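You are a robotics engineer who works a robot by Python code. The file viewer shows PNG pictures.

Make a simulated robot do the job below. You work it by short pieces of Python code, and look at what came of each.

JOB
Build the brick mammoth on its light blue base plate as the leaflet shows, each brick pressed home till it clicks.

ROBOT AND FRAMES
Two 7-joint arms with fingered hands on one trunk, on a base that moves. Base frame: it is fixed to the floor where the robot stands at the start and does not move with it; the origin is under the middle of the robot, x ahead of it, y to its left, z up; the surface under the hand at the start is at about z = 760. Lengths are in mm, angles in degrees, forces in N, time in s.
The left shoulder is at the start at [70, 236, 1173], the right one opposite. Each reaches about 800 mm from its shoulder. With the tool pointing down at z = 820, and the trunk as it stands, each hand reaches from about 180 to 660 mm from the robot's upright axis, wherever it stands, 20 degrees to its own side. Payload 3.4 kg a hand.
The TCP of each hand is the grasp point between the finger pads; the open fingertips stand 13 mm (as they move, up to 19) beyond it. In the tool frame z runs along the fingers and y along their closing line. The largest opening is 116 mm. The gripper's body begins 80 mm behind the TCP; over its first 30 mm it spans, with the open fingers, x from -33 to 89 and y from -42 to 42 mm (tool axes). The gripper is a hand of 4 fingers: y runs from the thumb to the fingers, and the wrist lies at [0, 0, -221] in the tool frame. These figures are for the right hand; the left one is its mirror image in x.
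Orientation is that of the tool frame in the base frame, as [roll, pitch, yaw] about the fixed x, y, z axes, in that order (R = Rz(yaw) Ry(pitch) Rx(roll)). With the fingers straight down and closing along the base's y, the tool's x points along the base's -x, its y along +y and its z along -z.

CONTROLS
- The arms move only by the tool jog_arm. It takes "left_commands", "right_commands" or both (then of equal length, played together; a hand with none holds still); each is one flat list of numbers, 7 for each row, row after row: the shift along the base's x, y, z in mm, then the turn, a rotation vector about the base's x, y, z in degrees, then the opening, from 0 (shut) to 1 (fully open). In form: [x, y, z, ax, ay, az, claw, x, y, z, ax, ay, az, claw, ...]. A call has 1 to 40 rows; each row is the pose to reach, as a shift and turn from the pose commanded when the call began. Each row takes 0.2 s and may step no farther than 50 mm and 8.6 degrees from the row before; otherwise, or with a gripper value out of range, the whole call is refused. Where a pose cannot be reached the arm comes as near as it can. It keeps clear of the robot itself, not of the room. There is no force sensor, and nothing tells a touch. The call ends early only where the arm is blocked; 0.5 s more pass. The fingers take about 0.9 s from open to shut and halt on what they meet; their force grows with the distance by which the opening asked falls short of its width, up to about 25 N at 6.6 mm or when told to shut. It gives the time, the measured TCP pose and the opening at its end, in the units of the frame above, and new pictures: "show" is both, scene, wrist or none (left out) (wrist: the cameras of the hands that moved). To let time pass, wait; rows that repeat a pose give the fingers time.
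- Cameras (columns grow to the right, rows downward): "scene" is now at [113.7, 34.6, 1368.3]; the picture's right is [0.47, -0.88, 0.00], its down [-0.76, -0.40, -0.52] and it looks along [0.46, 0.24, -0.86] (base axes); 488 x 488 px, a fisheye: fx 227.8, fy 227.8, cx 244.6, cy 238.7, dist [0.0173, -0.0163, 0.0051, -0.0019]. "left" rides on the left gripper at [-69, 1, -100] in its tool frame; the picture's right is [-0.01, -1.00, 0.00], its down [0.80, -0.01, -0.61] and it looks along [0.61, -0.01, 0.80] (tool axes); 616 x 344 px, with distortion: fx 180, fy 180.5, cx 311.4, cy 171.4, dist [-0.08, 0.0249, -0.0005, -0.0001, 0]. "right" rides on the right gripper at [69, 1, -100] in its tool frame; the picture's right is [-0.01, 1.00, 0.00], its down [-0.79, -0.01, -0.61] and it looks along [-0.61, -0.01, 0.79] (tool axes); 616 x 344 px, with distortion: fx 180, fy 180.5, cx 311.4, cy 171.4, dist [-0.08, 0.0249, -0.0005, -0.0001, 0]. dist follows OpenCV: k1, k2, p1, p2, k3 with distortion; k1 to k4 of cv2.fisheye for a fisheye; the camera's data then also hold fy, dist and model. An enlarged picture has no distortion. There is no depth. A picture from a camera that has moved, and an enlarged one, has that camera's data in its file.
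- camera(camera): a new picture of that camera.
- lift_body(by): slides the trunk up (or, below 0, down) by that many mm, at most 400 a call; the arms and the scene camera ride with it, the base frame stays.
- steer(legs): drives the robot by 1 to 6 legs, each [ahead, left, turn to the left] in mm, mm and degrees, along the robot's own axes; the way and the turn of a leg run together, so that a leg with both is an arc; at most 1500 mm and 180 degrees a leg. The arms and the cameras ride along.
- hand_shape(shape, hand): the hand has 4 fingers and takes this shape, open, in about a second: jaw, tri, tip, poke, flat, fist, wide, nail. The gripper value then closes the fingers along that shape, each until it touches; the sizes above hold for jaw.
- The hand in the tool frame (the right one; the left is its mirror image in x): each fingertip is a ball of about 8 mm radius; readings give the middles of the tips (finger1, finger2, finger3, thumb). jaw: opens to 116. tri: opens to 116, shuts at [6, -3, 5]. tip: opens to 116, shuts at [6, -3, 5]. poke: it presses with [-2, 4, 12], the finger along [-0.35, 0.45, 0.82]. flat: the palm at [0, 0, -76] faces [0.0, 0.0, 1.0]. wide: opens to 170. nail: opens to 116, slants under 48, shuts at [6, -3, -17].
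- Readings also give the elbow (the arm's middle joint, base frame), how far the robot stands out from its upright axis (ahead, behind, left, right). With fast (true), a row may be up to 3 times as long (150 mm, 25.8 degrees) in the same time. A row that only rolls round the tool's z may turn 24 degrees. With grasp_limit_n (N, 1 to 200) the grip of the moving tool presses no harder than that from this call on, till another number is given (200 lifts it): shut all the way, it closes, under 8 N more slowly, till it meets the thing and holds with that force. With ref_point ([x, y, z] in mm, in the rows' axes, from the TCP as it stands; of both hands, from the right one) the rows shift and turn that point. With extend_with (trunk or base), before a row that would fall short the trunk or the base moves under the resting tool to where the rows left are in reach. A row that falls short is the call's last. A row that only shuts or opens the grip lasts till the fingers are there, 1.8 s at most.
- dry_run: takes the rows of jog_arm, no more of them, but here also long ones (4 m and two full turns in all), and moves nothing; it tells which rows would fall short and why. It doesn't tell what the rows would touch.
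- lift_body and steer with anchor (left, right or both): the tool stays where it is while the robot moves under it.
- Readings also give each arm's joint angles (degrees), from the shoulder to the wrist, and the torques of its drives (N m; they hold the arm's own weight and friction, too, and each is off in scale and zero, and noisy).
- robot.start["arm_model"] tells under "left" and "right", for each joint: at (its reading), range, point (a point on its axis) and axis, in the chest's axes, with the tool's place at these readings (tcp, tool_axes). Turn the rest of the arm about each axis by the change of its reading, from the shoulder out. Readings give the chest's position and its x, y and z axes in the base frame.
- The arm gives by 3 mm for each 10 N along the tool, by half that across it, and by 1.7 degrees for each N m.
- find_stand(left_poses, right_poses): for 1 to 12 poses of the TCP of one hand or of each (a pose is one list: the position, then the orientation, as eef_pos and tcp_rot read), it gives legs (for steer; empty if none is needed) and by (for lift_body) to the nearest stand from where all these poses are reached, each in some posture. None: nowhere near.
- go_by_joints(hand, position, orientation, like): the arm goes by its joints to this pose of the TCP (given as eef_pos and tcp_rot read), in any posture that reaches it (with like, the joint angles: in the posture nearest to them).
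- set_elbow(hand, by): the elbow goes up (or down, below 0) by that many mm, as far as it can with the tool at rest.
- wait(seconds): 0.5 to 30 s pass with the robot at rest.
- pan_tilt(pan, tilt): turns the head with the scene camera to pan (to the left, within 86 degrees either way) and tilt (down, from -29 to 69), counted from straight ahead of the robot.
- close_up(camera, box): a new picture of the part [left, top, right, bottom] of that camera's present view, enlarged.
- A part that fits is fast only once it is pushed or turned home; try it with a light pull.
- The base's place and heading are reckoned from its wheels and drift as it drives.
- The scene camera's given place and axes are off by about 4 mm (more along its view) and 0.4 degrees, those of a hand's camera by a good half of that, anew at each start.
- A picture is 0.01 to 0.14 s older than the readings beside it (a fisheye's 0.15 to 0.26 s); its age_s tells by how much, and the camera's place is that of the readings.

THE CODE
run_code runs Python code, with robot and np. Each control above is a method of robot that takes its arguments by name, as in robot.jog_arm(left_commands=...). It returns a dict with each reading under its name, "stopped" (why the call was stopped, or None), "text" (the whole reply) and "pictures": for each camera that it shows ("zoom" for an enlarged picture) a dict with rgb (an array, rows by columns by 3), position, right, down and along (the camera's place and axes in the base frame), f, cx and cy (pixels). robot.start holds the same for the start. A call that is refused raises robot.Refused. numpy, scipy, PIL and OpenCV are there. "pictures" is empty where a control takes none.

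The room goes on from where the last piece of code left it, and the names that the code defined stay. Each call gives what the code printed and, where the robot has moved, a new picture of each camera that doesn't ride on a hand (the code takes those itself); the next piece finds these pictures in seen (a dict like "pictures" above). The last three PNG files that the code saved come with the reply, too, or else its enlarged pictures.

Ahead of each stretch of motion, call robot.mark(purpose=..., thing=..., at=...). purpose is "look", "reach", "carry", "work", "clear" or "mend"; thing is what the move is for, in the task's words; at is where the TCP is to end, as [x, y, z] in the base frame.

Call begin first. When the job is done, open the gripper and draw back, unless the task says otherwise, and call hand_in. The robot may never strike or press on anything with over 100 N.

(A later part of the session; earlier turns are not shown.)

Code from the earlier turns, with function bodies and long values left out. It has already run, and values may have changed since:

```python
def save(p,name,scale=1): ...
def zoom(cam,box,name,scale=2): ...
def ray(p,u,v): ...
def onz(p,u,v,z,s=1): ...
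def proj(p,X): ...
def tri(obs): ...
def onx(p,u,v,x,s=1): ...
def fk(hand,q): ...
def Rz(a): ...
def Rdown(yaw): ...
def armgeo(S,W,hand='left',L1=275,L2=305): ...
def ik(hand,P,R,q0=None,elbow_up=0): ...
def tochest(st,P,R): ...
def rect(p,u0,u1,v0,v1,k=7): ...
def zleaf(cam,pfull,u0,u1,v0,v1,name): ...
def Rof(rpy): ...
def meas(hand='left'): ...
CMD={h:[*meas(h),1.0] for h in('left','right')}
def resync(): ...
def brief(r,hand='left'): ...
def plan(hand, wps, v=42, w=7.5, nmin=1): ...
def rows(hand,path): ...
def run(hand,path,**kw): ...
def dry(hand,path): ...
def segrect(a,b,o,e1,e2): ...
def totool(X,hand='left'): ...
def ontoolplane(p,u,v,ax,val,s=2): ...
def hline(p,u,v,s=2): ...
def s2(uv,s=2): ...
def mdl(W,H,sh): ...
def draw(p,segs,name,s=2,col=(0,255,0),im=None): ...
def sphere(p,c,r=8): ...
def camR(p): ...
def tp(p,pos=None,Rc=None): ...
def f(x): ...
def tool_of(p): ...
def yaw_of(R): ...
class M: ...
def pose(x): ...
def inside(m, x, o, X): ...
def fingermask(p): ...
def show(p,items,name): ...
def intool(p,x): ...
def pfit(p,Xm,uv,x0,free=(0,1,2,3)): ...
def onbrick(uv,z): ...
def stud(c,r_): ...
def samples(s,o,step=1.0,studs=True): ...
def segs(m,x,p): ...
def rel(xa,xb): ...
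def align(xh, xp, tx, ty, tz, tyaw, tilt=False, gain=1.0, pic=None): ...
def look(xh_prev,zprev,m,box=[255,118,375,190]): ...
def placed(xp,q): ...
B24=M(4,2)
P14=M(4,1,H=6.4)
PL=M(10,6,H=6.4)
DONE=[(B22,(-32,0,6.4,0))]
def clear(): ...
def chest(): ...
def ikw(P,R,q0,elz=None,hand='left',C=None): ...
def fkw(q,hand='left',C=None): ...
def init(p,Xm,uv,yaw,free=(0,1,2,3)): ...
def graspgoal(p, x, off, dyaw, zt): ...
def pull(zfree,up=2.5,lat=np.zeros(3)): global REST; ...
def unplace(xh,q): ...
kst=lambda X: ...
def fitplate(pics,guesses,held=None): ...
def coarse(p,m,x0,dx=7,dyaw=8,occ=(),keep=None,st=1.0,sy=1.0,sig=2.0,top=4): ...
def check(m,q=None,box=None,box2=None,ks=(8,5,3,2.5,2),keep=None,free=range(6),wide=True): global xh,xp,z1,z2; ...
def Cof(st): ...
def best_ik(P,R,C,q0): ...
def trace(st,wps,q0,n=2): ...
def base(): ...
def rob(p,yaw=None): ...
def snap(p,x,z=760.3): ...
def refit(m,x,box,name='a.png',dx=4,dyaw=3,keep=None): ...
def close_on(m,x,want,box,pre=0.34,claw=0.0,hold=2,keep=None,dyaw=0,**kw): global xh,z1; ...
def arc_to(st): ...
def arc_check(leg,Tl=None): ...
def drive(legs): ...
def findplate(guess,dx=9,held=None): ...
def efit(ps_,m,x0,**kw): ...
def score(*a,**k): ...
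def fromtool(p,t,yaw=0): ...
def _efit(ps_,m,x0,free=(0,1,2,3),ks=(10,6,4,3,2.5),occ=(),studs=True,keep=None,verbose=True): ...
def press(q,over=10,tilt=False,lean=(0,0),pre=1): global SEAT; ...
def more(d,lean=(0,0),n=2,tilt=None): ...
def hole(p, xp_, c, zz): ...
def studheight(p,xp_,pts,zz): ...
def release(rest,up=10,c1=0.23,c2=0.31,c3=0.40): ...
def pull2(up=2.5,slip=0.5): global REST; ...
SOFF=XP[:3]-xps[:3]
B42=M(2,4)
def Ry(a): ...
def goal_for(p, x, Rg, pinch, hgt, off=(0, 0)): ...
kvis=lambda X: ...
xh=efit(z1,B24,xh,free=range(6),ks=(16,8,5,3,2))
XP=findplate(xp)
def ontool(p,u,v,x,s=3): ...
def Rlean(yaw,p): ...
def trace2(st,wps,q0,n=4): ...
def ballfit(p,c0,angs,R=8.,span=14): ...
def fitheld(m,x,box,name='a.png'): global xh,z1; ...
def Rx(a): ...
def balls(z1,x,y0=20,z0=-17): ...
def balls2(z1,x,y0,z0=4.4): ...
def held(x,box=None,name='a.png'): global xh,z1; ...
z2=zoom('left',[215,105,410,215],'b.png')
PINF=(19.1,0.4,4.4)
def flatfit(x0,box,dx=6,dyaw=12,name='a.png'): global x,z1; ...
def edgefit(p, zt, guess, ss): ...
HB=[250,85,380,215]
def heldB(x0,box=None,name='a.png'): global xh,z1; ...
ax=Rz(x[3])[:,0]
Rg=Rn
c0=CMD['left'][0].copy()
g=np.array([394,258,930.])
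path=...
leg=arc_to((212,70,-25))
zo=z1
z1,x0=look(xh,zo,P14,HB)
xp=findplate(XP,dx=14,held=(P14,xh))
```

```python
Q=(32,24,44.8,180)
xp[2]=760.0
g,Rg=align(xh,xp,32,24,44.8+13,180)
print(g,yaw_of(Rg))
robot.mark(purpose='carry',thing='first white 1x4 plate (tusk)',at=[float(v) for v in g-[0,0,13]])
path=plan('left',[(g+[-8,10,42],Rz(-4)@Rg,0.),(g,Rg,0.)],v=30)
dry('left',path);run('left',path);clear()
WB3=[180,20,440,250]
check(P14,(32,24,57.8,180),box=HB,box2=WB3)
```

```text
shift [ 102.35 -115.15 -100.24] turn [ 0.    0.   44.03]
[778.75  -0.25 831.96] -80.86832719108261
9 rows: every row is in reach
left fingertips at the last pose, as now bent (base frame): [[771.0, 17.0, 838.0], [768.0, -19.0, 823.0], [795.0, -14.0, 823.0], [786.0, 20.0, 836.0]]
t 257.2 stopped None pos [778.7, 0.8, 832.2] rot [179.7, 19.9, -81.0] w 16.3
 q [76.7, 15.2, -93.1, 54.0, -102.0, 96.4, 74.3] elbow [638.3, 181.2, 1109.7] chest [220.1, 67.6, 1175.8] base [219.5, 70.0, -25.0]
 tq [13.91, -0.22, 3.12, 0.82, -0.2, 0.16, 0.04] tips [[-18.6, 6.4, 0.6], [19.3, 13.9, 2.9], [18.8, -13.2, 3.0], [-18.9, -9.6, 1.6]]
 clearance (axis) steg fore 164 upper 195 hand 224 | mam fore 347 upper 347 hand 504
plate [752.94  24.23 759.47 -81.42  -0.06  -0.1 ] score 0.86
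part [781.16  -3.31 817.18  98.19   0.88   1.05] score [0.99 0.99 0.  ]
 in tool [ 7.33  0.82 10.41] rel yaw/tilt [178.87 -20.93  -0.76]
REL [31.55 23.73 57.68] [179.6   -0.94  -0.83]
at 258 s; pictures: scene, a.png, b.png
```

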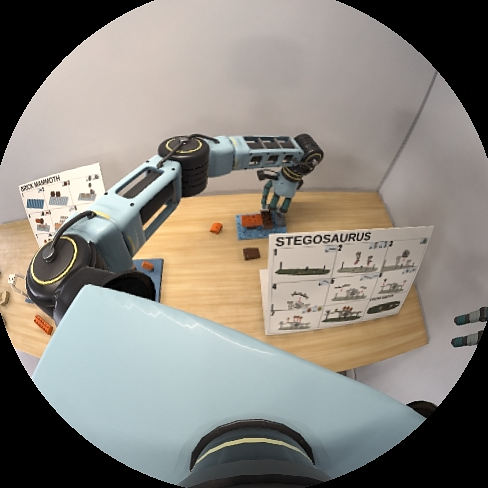

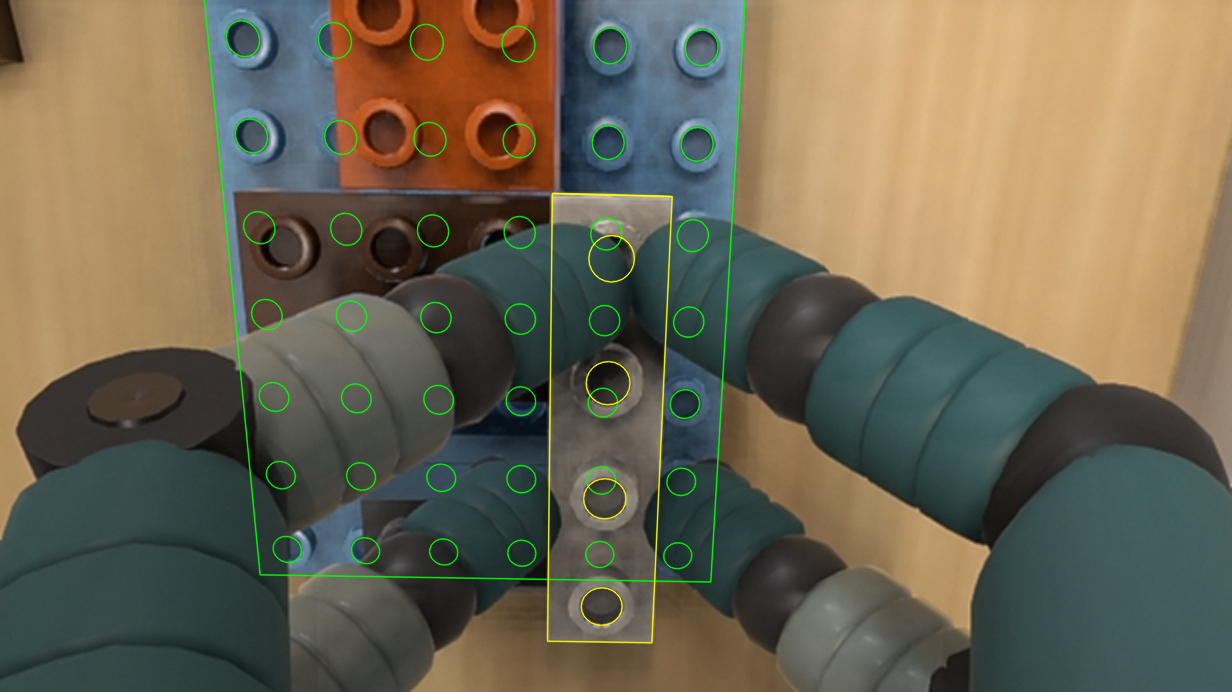

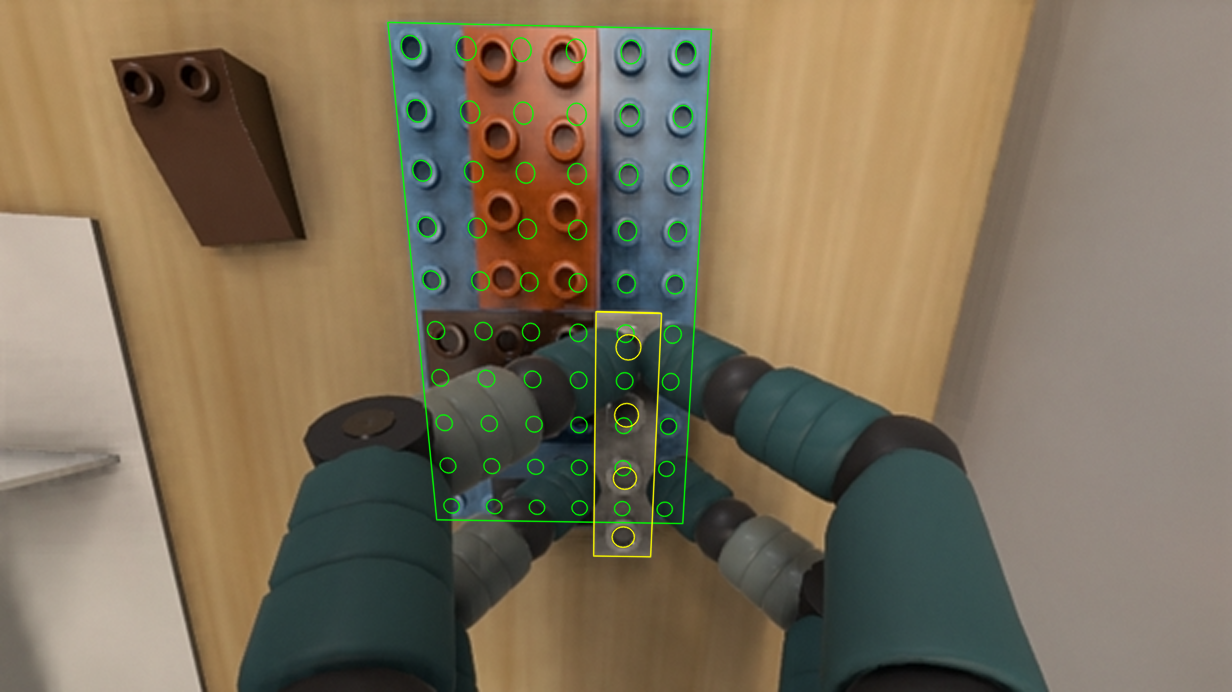

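```python
def viaB(m,q,pics,occ):
    xb=efit(pics,m,placed(xp,q),free=(0,1,2,3),ks=(5,3,2.5,2),occ=occ,verbose=False);return xb
def rel24():
    xb=viaB(B24,(-32,0,25.6,0),[z2],[(P14,xh)]);xq=unplace(xb,(-32,0,25.6,0));print('via orange 2x4:',*rel(xh,xq),'its own offset',*rel(xb,xp));return xq
xq=rel24()
g,Rg=align(xh,xp,32,24,44.8+6.2,180)
c0=CMD['left'][0]
run('left',[(c0+(g-c0)*.6,Rg,0.),(g,Rg,0.)])
check(P14,(32,24,51,180),box=HB,box2=WB3);xq=rel24()
```

```text
via orange 2x4: [31.09 23.53 57.15] [179.48  -0.94  -0.83] its own offset [-31.49   0.08  26.14] [ 0.11 -0.    0.  ]
shift [ 0.3  -0.42 -6.68] turn [0.  0.  0.4]
t 260.9 stopped None pos [779.4, -0.8, 823.5] rot [179.7, 19.5, -80.6] w 16.3
 q [75.9, 14.9, -93.1, 53.0, -102.2, 95.2, 74.4] elbow [635.9, 180.4, 1109.7] chest [220.0, 67.8, 1175.8] base [219.5, 70.0, -25.0]
 tq [13.65, -1.17, 3.4, 0.66, -0.19, 0.16, -0.01] tips [[-18.6, 6.4, 0.6], [19.3, 13.9, 2.9], [18.8, -13.2, 3.0], [-18.9, -9.6, 1.6]]
plate [752.31  23.13 760.71 -81.38   0.     0.3 ] score 0.86
part [781.13  -5.42 810.91  98.76   1.09   1.42] score [0.99 0.99 0.99]
 in tool [ 7.31  0.85 10.4 ] rel yaw/tilt [178.83 -20.95  -0.96]
REL [32.28 24.22 50.37] [-179.89   -1.73   -1.09]
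via orange 2x4: [31.88 23.76 49.15] [179.96  -1.72  -1.1 ] its own offset [-31.54   0.3   26.81] [ 0.14  0.   -0.  ]
at 262 s; pictures: scene, a.png, b.png
```

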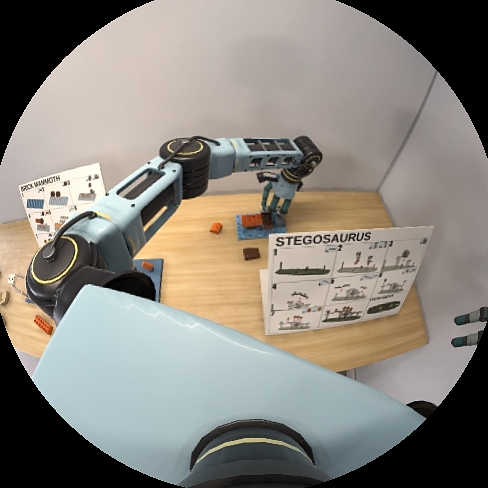

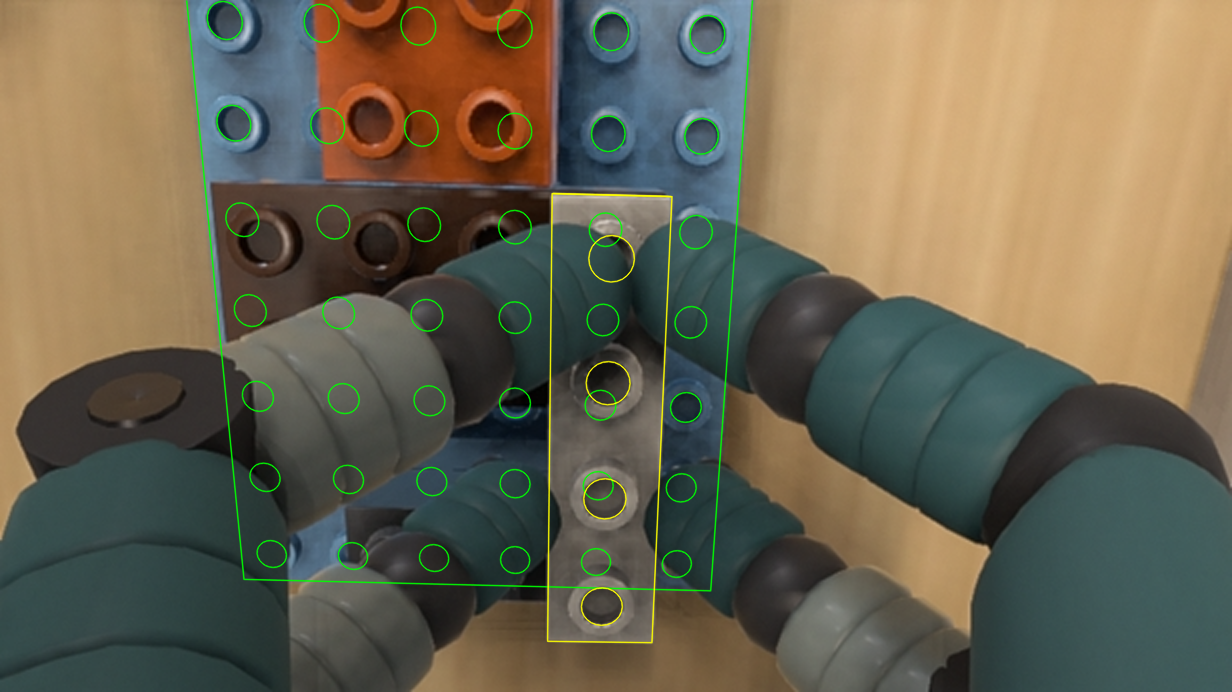

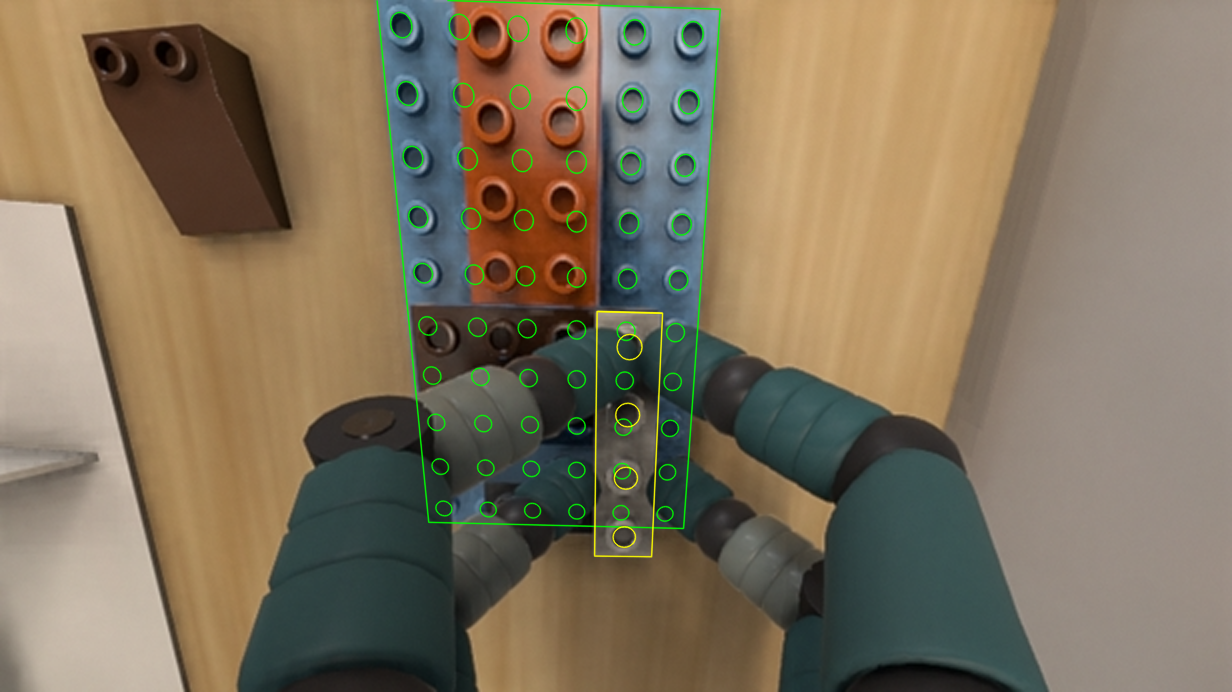

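```python
c0=CMD['left'][0].copy();R0=CMD['left'][1].copy();Rp=pose(xp)[1];PINH=np.array([19.1,.4,3.0])
PV=c0+R0@PINH+Rp@np.array([-0.3,-0.15,0])
def tuskpose(d,a,dx=0,dy=0):
    Rr=R0@Ry(a);return (PV+Rp@np.array([dx,dy,0])-[0,0,d]-Rr@PINH,Rr,0.)
robot.mark(purpose='work',thing='first white 1x4 plate (press home)',at=[float(v) for v in c0-[0,0,6]])
run('left',[tuskpose(d,a) for d,a in((.3,0),(2.2,0),(4.2,1),(5.2,3.5),(7.2,6),(10,6))])
check(P14,Q,box=HB,box2=WB3);xq=rel24()
```

```text
t 263.5 stopped None pos [778.6, 1.3, 818.5] rot [-179.9, 13.8, -80.5] w 16.6
 q [74.9, 20.6, -91.7, 60.7, -102.5, 90.3, 76.3] elbow [642.2, 207.7, 1106.0] chest [218.4, 68.6, 1176.5] base [219.5, 70.1, -25.0]
 tq [9.64, -0.81, 1.77, 0.54, -0.17, -0.91, -0.04] tips [[-18.7, 5.3, -1.5], [19.3, 13.9, 2.9], [18.8, -13.2, 3.0], [-18.9, -9.6, 1.6]]
plate [752.4   23.03 761.46 -81.35  -0.04   0.24] score 0.89
part [781.16  -5.27 807.29  98.35   0.33   1.66] score [0.89 0.89 0.89]
 in tool [6.64 0.16 9.17] rel yaw/tilt [178.8  -15.39  -0.46]
REL [32.12 24.14 45.98] [179.69  -1.9   -0.3 ]
via orange 2x4: [32.03 24.   45.57] [179.71  -1.9   -0.3 ] its own offset [-31.92   0.17  26.  ] [-0.02  0.    0.  ]
at 264 s; pictures: scene, a.png, b.png
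```

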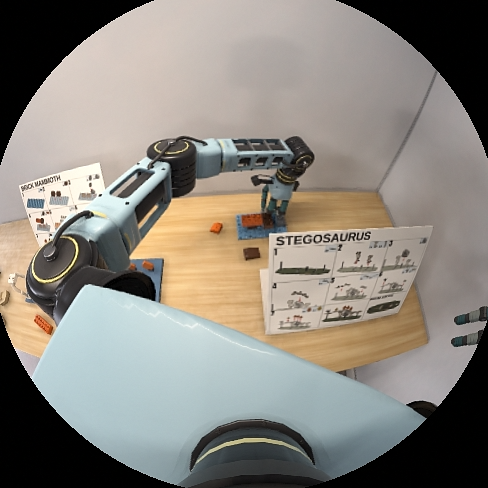

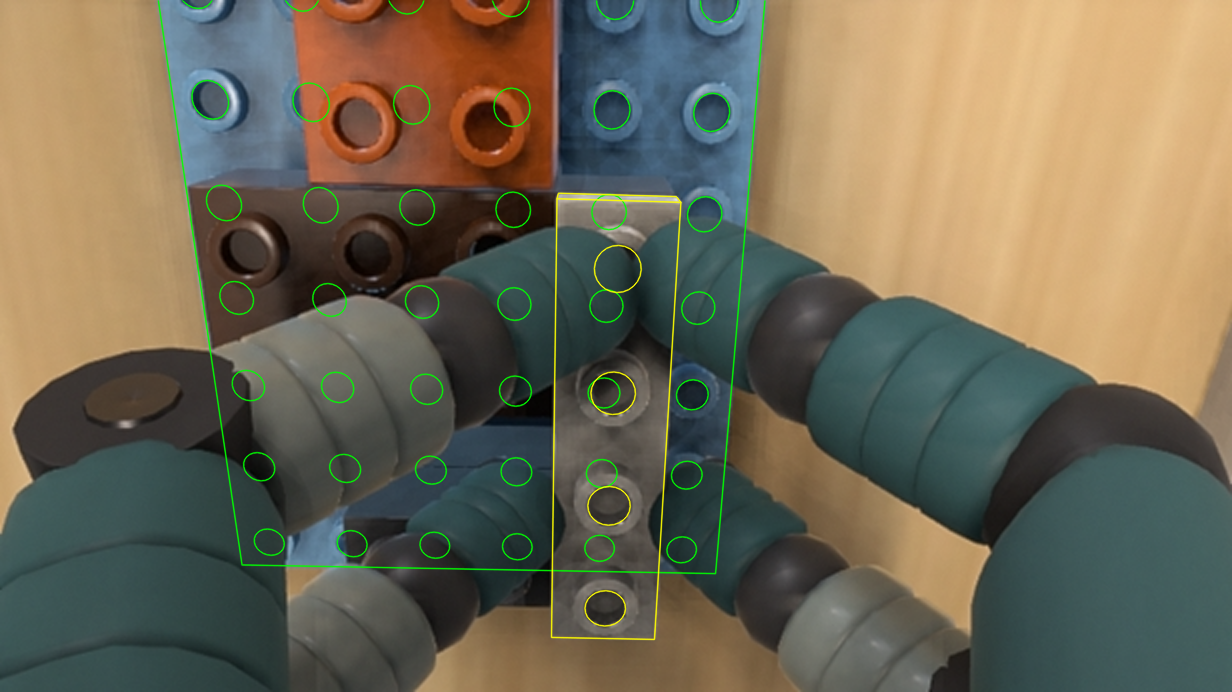

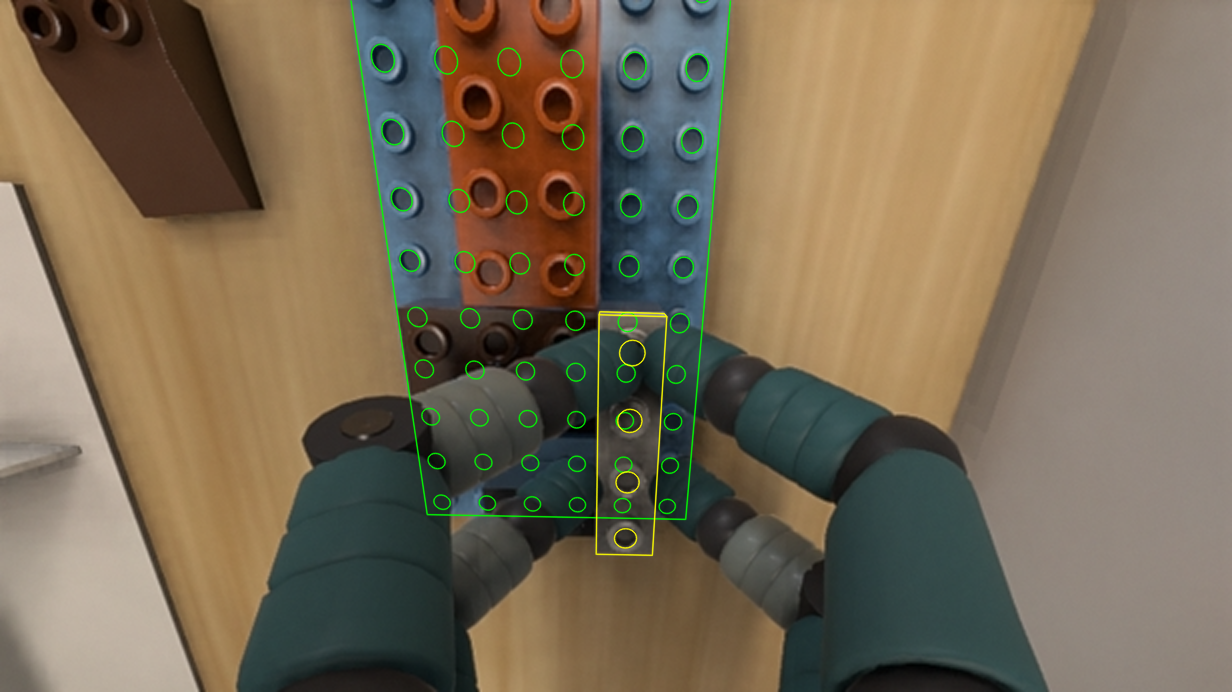

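```python
run('left',[tuskpose(d,a) for d,a in((12.5,6),(15,6))])
check(P14,Q,box=HB,box2=WB3);xq=rel24()
```

```text
t 264.2 stopped None pos [777.4, 0.1, 817.8] rot [-179.9, 13.7, -80.5] w 16.8
 q [74.7, 20.3, -91.7, 60.1, -102.5, 90.0, 76.0] elbow [642.1, 206.9, 1105.5] chest [215.2, 69.6, 1176.7] base [219.5, 70.1, -25.0]
 tq [5.18, -1.59, -0.15, 0.39, -0.04, -1.78, 0.1] tips [[-19.7, 4.1, -1.0], [18.9, 13.2, 2.3], [19.1, -13.8, 3.2], [-18.9, -9.6, 1.6]]
plate [752.35  23.31 761.07 -81.44  -0.3   -0.07] score 0.91
part [780.81  -5.02 805.93  97.93   2.23   0.47] score [0.91 0.91 0.91]
 in tool [ 6.64 -0.17  9.16] rel yaw/tilt [178.03 -14.11  -2.4 ]
REL [32.3  23.7  44.95] [179.35  -0.38  -1.94]
via orange 2x4: [31.92 23.92 44.39] [179.61  -0.39  -1.94] its own offset [-31.73   0.07  26.16] [-0.26  0.   -0.  ]
at 264 s; pictures: scene, a.png, b.png
```

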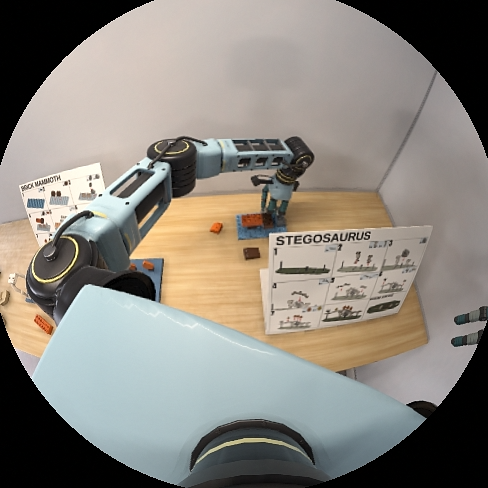

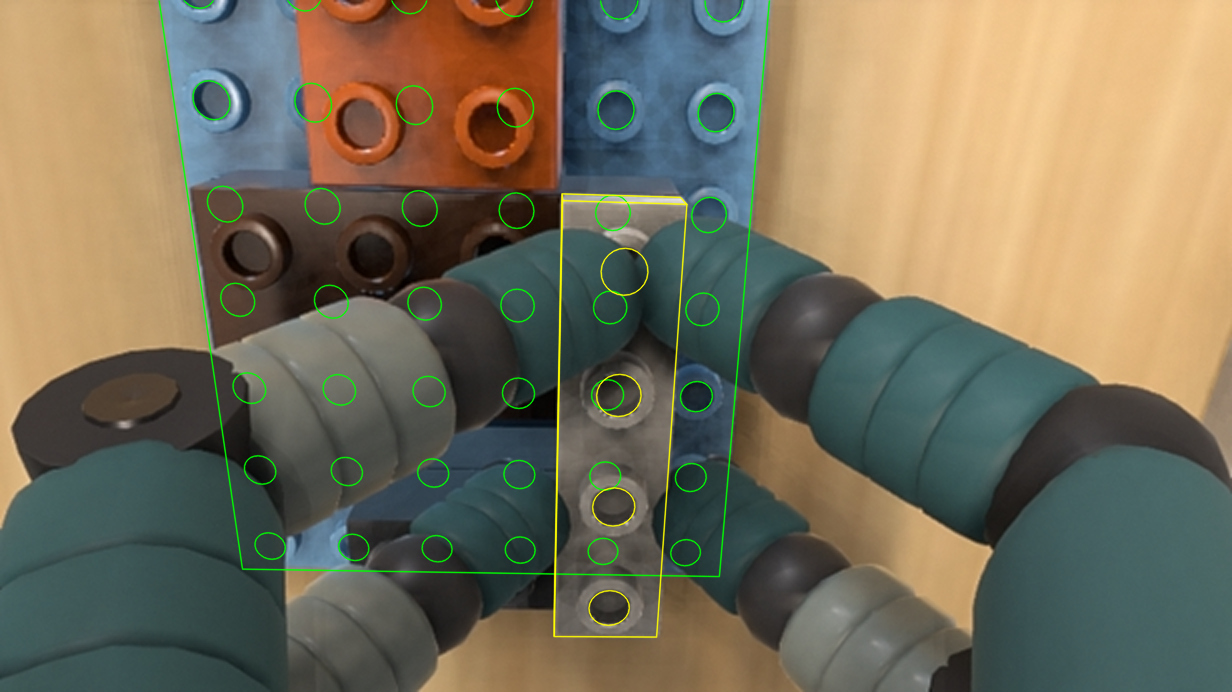

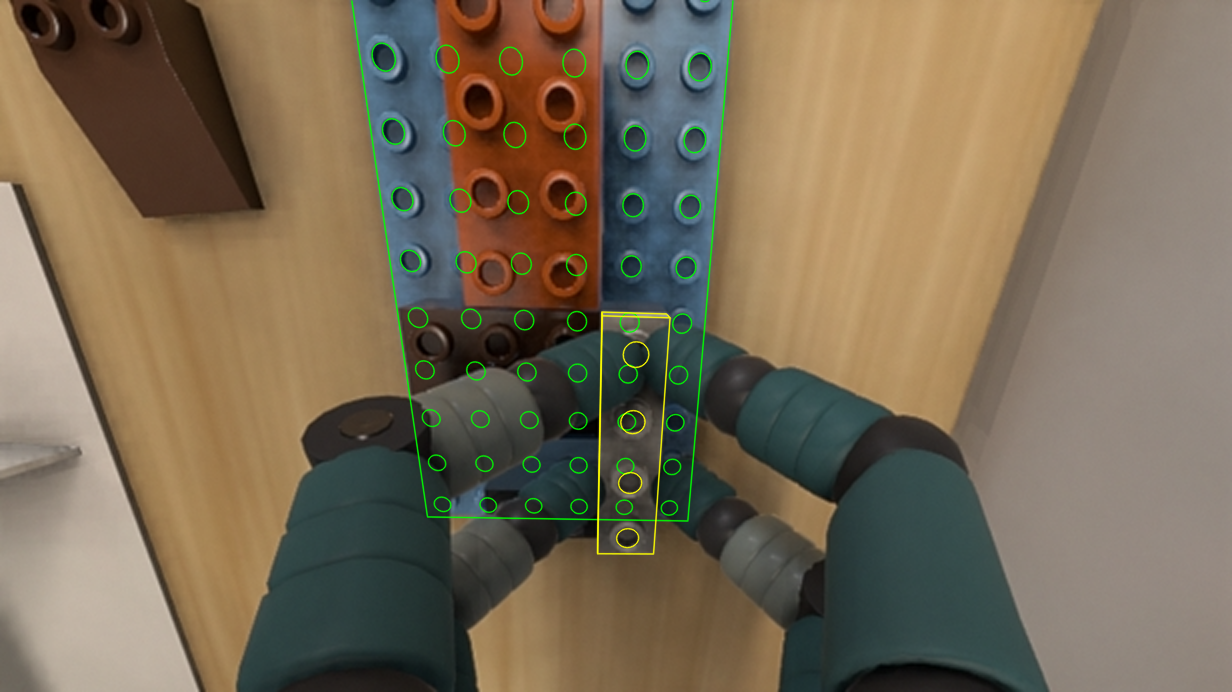

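```python
robot.mark(purpose='work',thing='first white 1x4 plate (light pull check)',at=[float(v) for v in tuskpose(3.2,6)[0]])
run('left',[tuskpose(d,a) for d,a in((10,6),(6,6),(3.2,6))])
check(P14,Q,box=HB,box2=WB3);xq=rel24()
```

```text
t 265.4 stopped None pos [778.8, 0.8, 820.2] rot [-179.9, 13.8, -80.5] w 15.8
 q [75.2, 21.3, -91.6, 62.1, -102.4, 90.6, 76.9] elbow [643.2, 214.3, 1108.0] chest [220.0, 67.8, 1175.8] base [219.6, 70.0, -25.0]
 tq [14.29, -0.29, 3.89, 0.88, -0.11, 0.11, 0.01] tips [[-18.3, 5.0, -0.2], [19.2, 14.1, 3.2], [18.7, -13.4, 3.1], [-18.9, -9.6, 1.6]]
plate [753.08  23.41 762.36 -81.19  -0.09  -0.63] score 0.90
part [781.79  -3.92 808.18  98.62  -0.34   1.41] score [0.92 0.92 0.92]
 in tool [ 6.92  0.41 10.37] rel yaw/tilt [179.22 -15.13   0.17]
REL [31.91 24.11 45.5 ] [179.81  -0.79   0.42]
via orange 2x4: [31.73 24.1  44.87] [179.98  -0.78   0.42] its own offset [-31.89   0.19  26.24] [-0.17  0.   -0.  ]
at 266 s; pictures: scene, a.png, b.png
```

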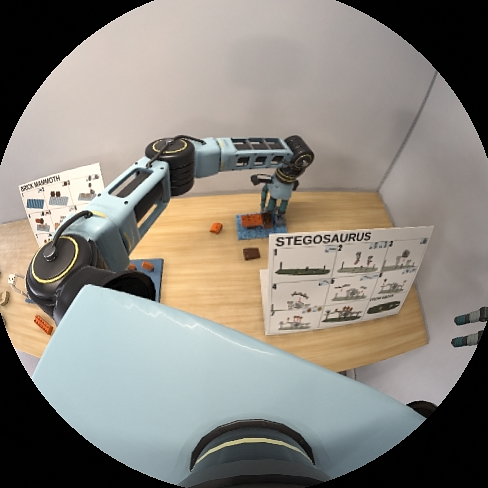

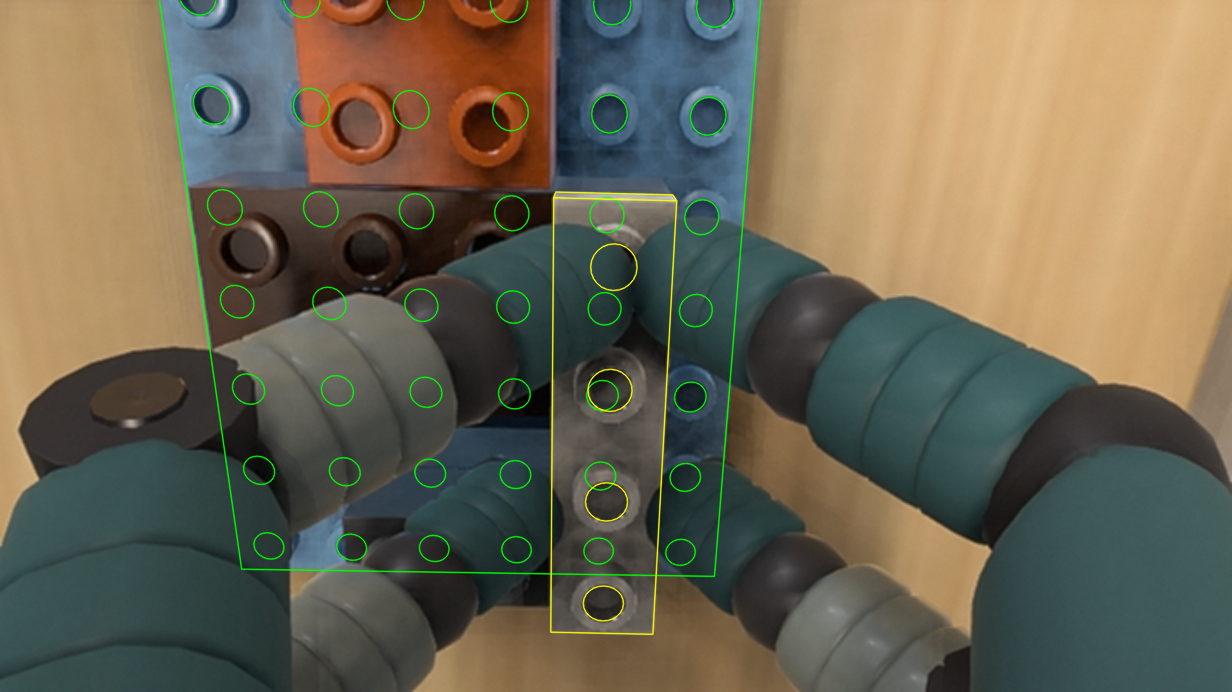

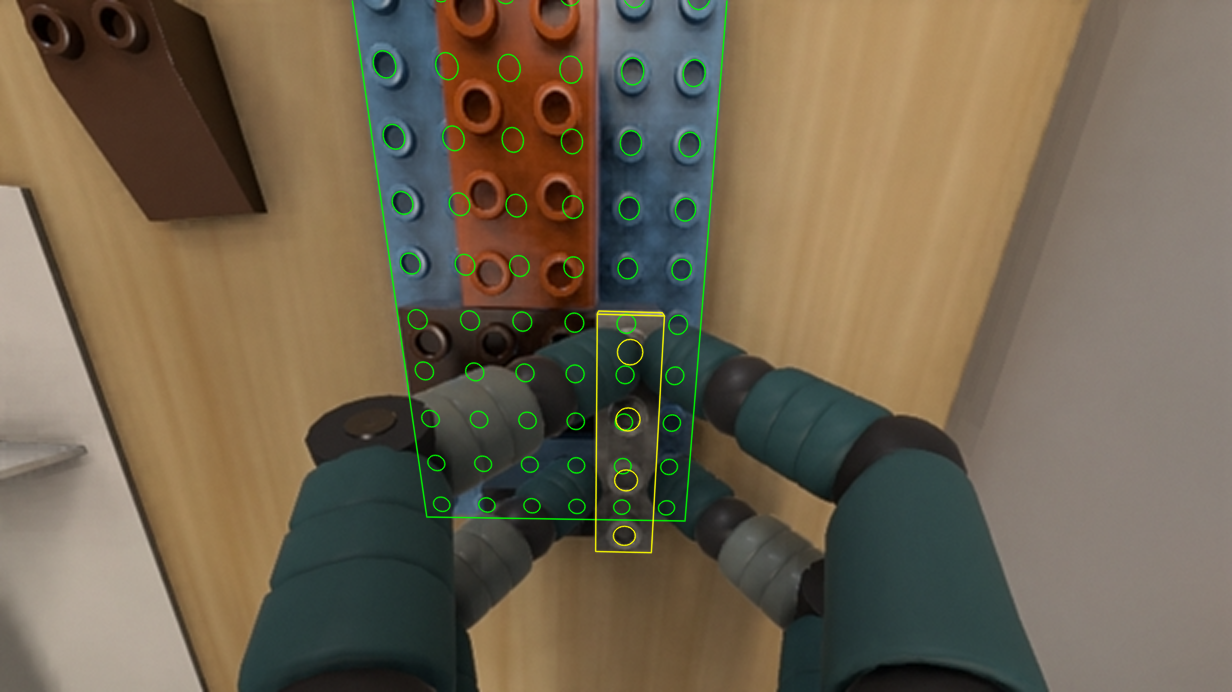

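```python
pA,RA,_=tuskpose(4.6,6)
robot.mark(purpose='clear',thing='first white 1x4 plate (tusk)',at=[float(v) for v in pA+[0,0,22]])
run('left',[(pA,RA,0.),(pA,RA,0.16),(pA+[0,0,3],RA,0.2),(pA+[0,0,11],RA,0.26),(pA+[0,0,22],RA,0.3)],grasp_limit_n=200)
def seat(m,q,box,box2,occ=()):
    global z1,z2,xp
    z1=zoom('left',box,'a.png');z2=zoom('left',box2,'b.png')
    flat=xp.copy();flat[2]=760.3;flat[4:]=0
    gs=[xp]+coarse(z2,PL,flat,occ=[(m,placed(flat,q))]+[(mm,placed(flat,qq)) for mm,qq in DONE],keep=kst,top=2)
    xp=fitplate([z1,z2],gs,(m,placed(xp,q)))
    xs=efit([z1,z2],m,placed(xp,q),free=range(6),ks=(8,5,3,2.5,2),verbose=False,occ=[(mm,placed(xp,qq)) for mm,qq in occ])
    print('REL',*rel(xs,xp),'score %.2f'%score(z1,m,xs))
    it=[(PL,xp),(m,xs)];show(z1,it,'a.png');show(z2,it,'b.png');return xs
xh=seat(P14,Q,[245,85,385,200],WB3);xq=rel24()
```

```text
t 267.7 stopped None pos [780.0, 0.9, 840.9] rot [-179.9, 13.8, -80.5] w 36.4
 q [77.0, 22.3, -90.8, 64.2, -101.6, 92.8, 77.5] elbow [647.6, 217.5, 1116.7] chest [220.1, 67.8, 1175.9] base [219.5, 70.0, -25.0]
 tq [14.11, -0.91, 4.17, 0.87, -0.06, 0.23, -0.05] tips [[-19.4, 25.4, 4.3], [19.9, 26.4, 3.4], [18.5, -24.1, 3.8], [-18.9, -26.5, 3.4]]
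plate [752.37  24.23 760.51 -81.17  -0.15   0.4 ] score 0.93
REL [31.48 23.99 46.63] [179.85  -1.56  -0.15] score 0.99
via orange 2x4: [31.5  23.79 45.99] [179.77  -1.56  -0.15] its own offset [-31.98   0.11  26.24] [ 0.08 -0.   -0.  ]
at 268 s; pictures: scene, a.png, b.png
```

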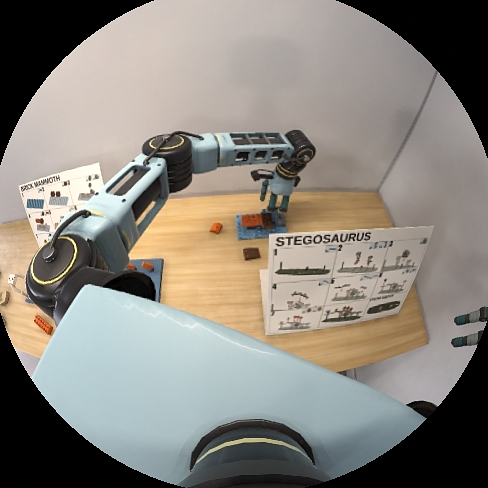

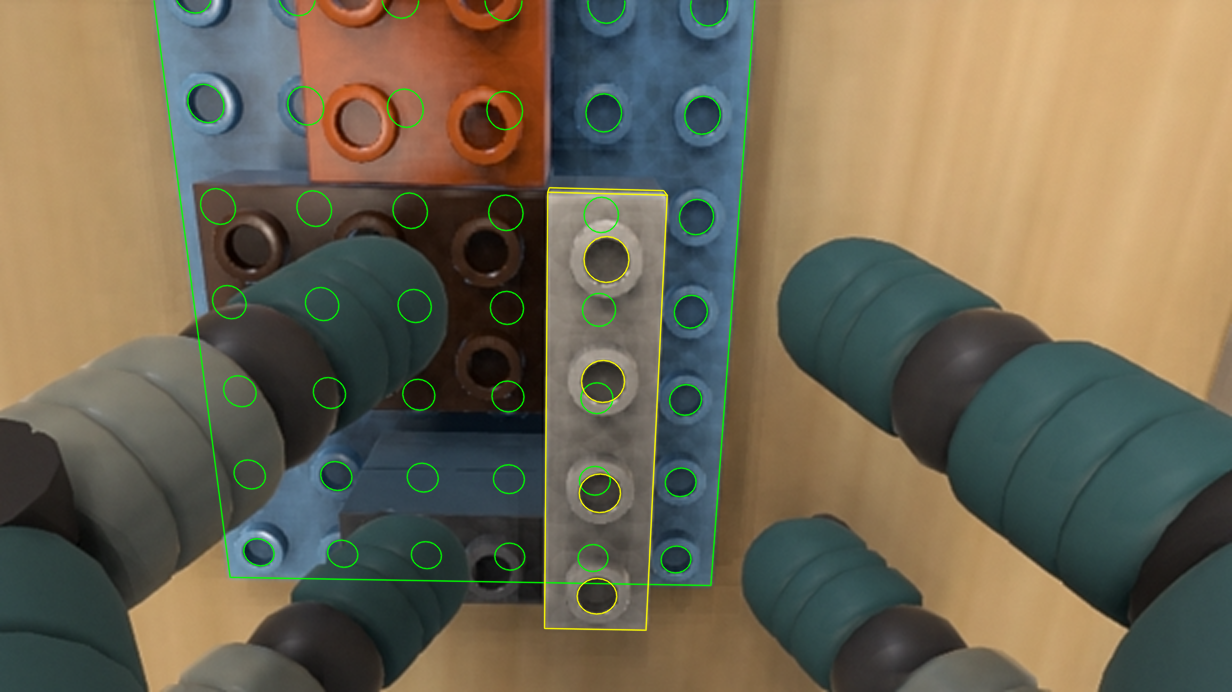

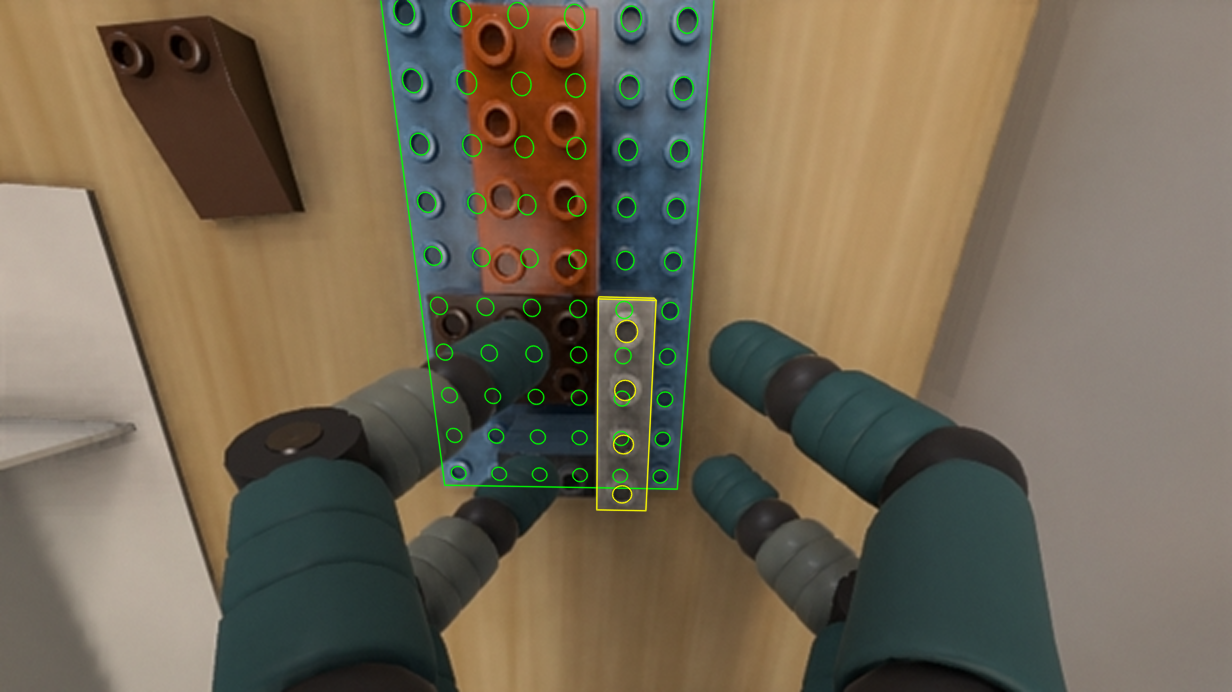

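```python
zs=zoom('scene',[245,195,295,245],'c.png')
xs=xp.copy();xs[:3]-=SOFF;xs[4:]=0
oc=[(mm,placed(xs,q)) for mm,q in DONE]+[(P14,placed(xs,Q))]
for g_ in coarse(zs,PL,xs,dx=6,dyaw=2,occ=oc,keep=kst,top=1): xs=efit(zs,PL,g_,free=(0,1,3),ks=(4,3,2,2),occ=oc,keep=kst,verbose=False)
print(xs)
show(zs,[(B42,placed(xs,(16,0,25.6,0))),(P14,placed(xs,Q))],'b.png')
```

```text
[753.86  18.8  760.51 -81.09   0.     0.  ]
at 268 s; pictures: c.png, b.png
```

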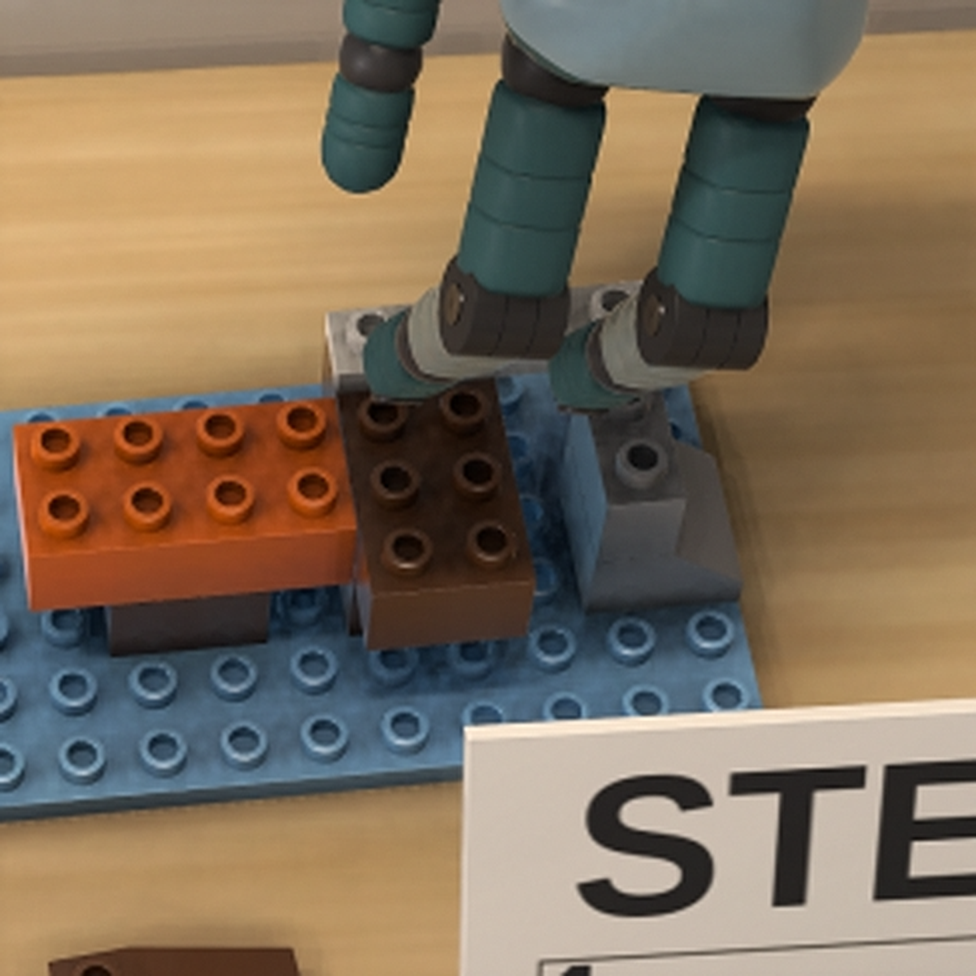

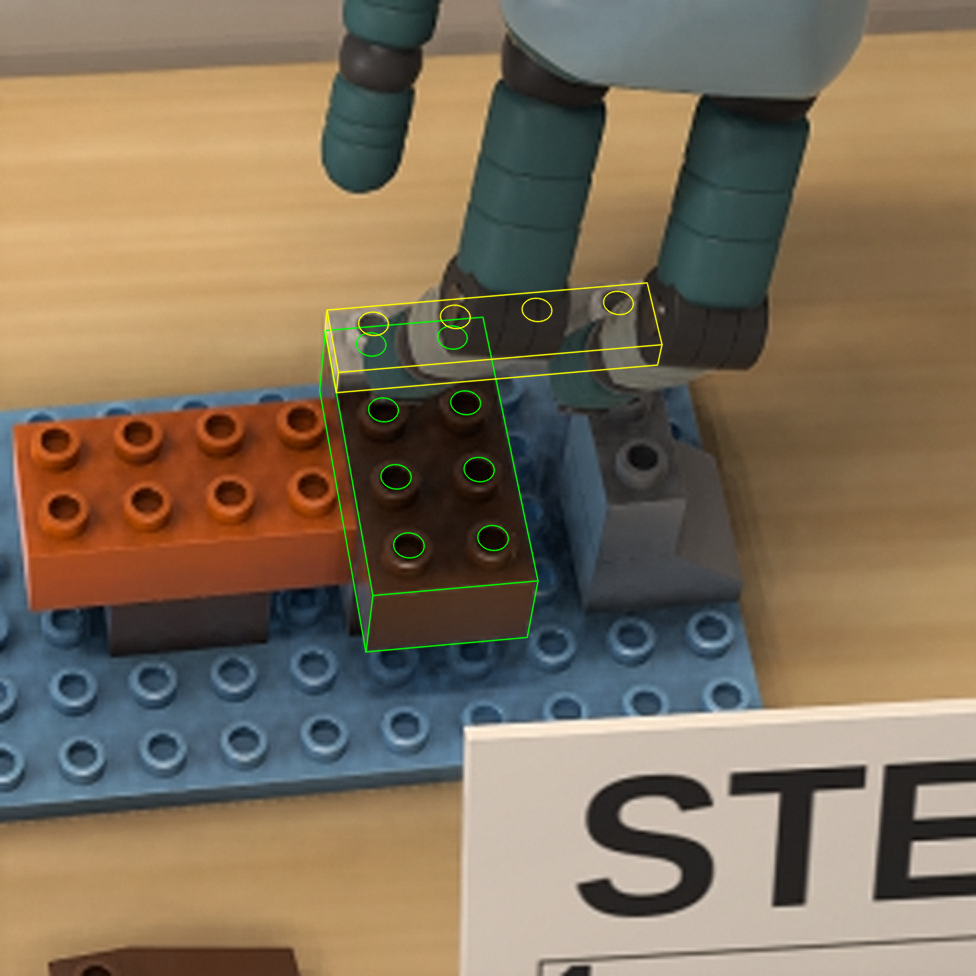

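```python
def topgoal(px,py,pz,Rr,pin=PINF):
    Pt,Rt=tool_of(z1);t,R=pose(xp);return CMD['left'][0]+(t+R@np.array([px,py,pz])-Rr@np.array(pin))-Pt
Rg=Rlean(yaw_of(CMD['left'][1]),-7)
g=topgoal(17,24,44.8+13.5,Rg)
robot.mark(purpose='work',thing='first white 1x4 plate (press home from above)',at=[float(v) for v in g])
path=plan('left',[(g+[0,0,11],Rg,0.02)],v=12,w=3,nmin=3)+[(g+[0,0,d],Rg,0.) for d in(7,3,0,-4,-8,-11.5)]
dry('left',path);run('left',path)
xh=seat(P14,Q,[245,115,385,230],WB3);xq=rel24()
Pt,Rt=tool_of(z1);t,R=pose(xp);print('far pair',(Pt+Rt@np.array(PINF)-t)@R)
```

```text
9 rows: every row is in reach
left fingertips at the last pose, as now bent (base frame): [[745.0, 45.0, 813.0], [752.0, 8.0, 808.0], [802.0, 16.0, 808.0], [796.0, 54.0, 813.0]]
t 270.1 stopped None pos [773.9, 30.1, 824.9] rot [-179.9, 6.0, -80.6] w 0.2
 q [73.6, 34.5, -89.3, 77.7, -102.8, 84.6, 78.9] elbow [645.2, 273.5, 1107.4] chest [215.4, 69.5, 1176.5] base [219.5, 70.1, -25.0]
 tq [3.5, -0.66, -0.99, 1.22, 0.07, -1.09, 0.07] tips [[-19.3, 5.9, 4.2], [19.7, 6.5, 3.7], [18.8, -8.9, 3.9], [-19.5, -6.1, 3.9]]
plate [752.28  24.51 760.9  -81.32  -0.03   0.02] score 0.97
REL [31.47 24.64 45.31] [-179.93    1.43   -2.28] score 0.87
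via orange 2x4: [31.27 24.56 44.56] [-179.8     1.42   -2.28] its own offset [-31.86   0.22  26.35] [-0.12  0.    0.  ]
far pair [17.15 23.4  56.46]
at 270 s; pictures: scene, a.png, b.png
```

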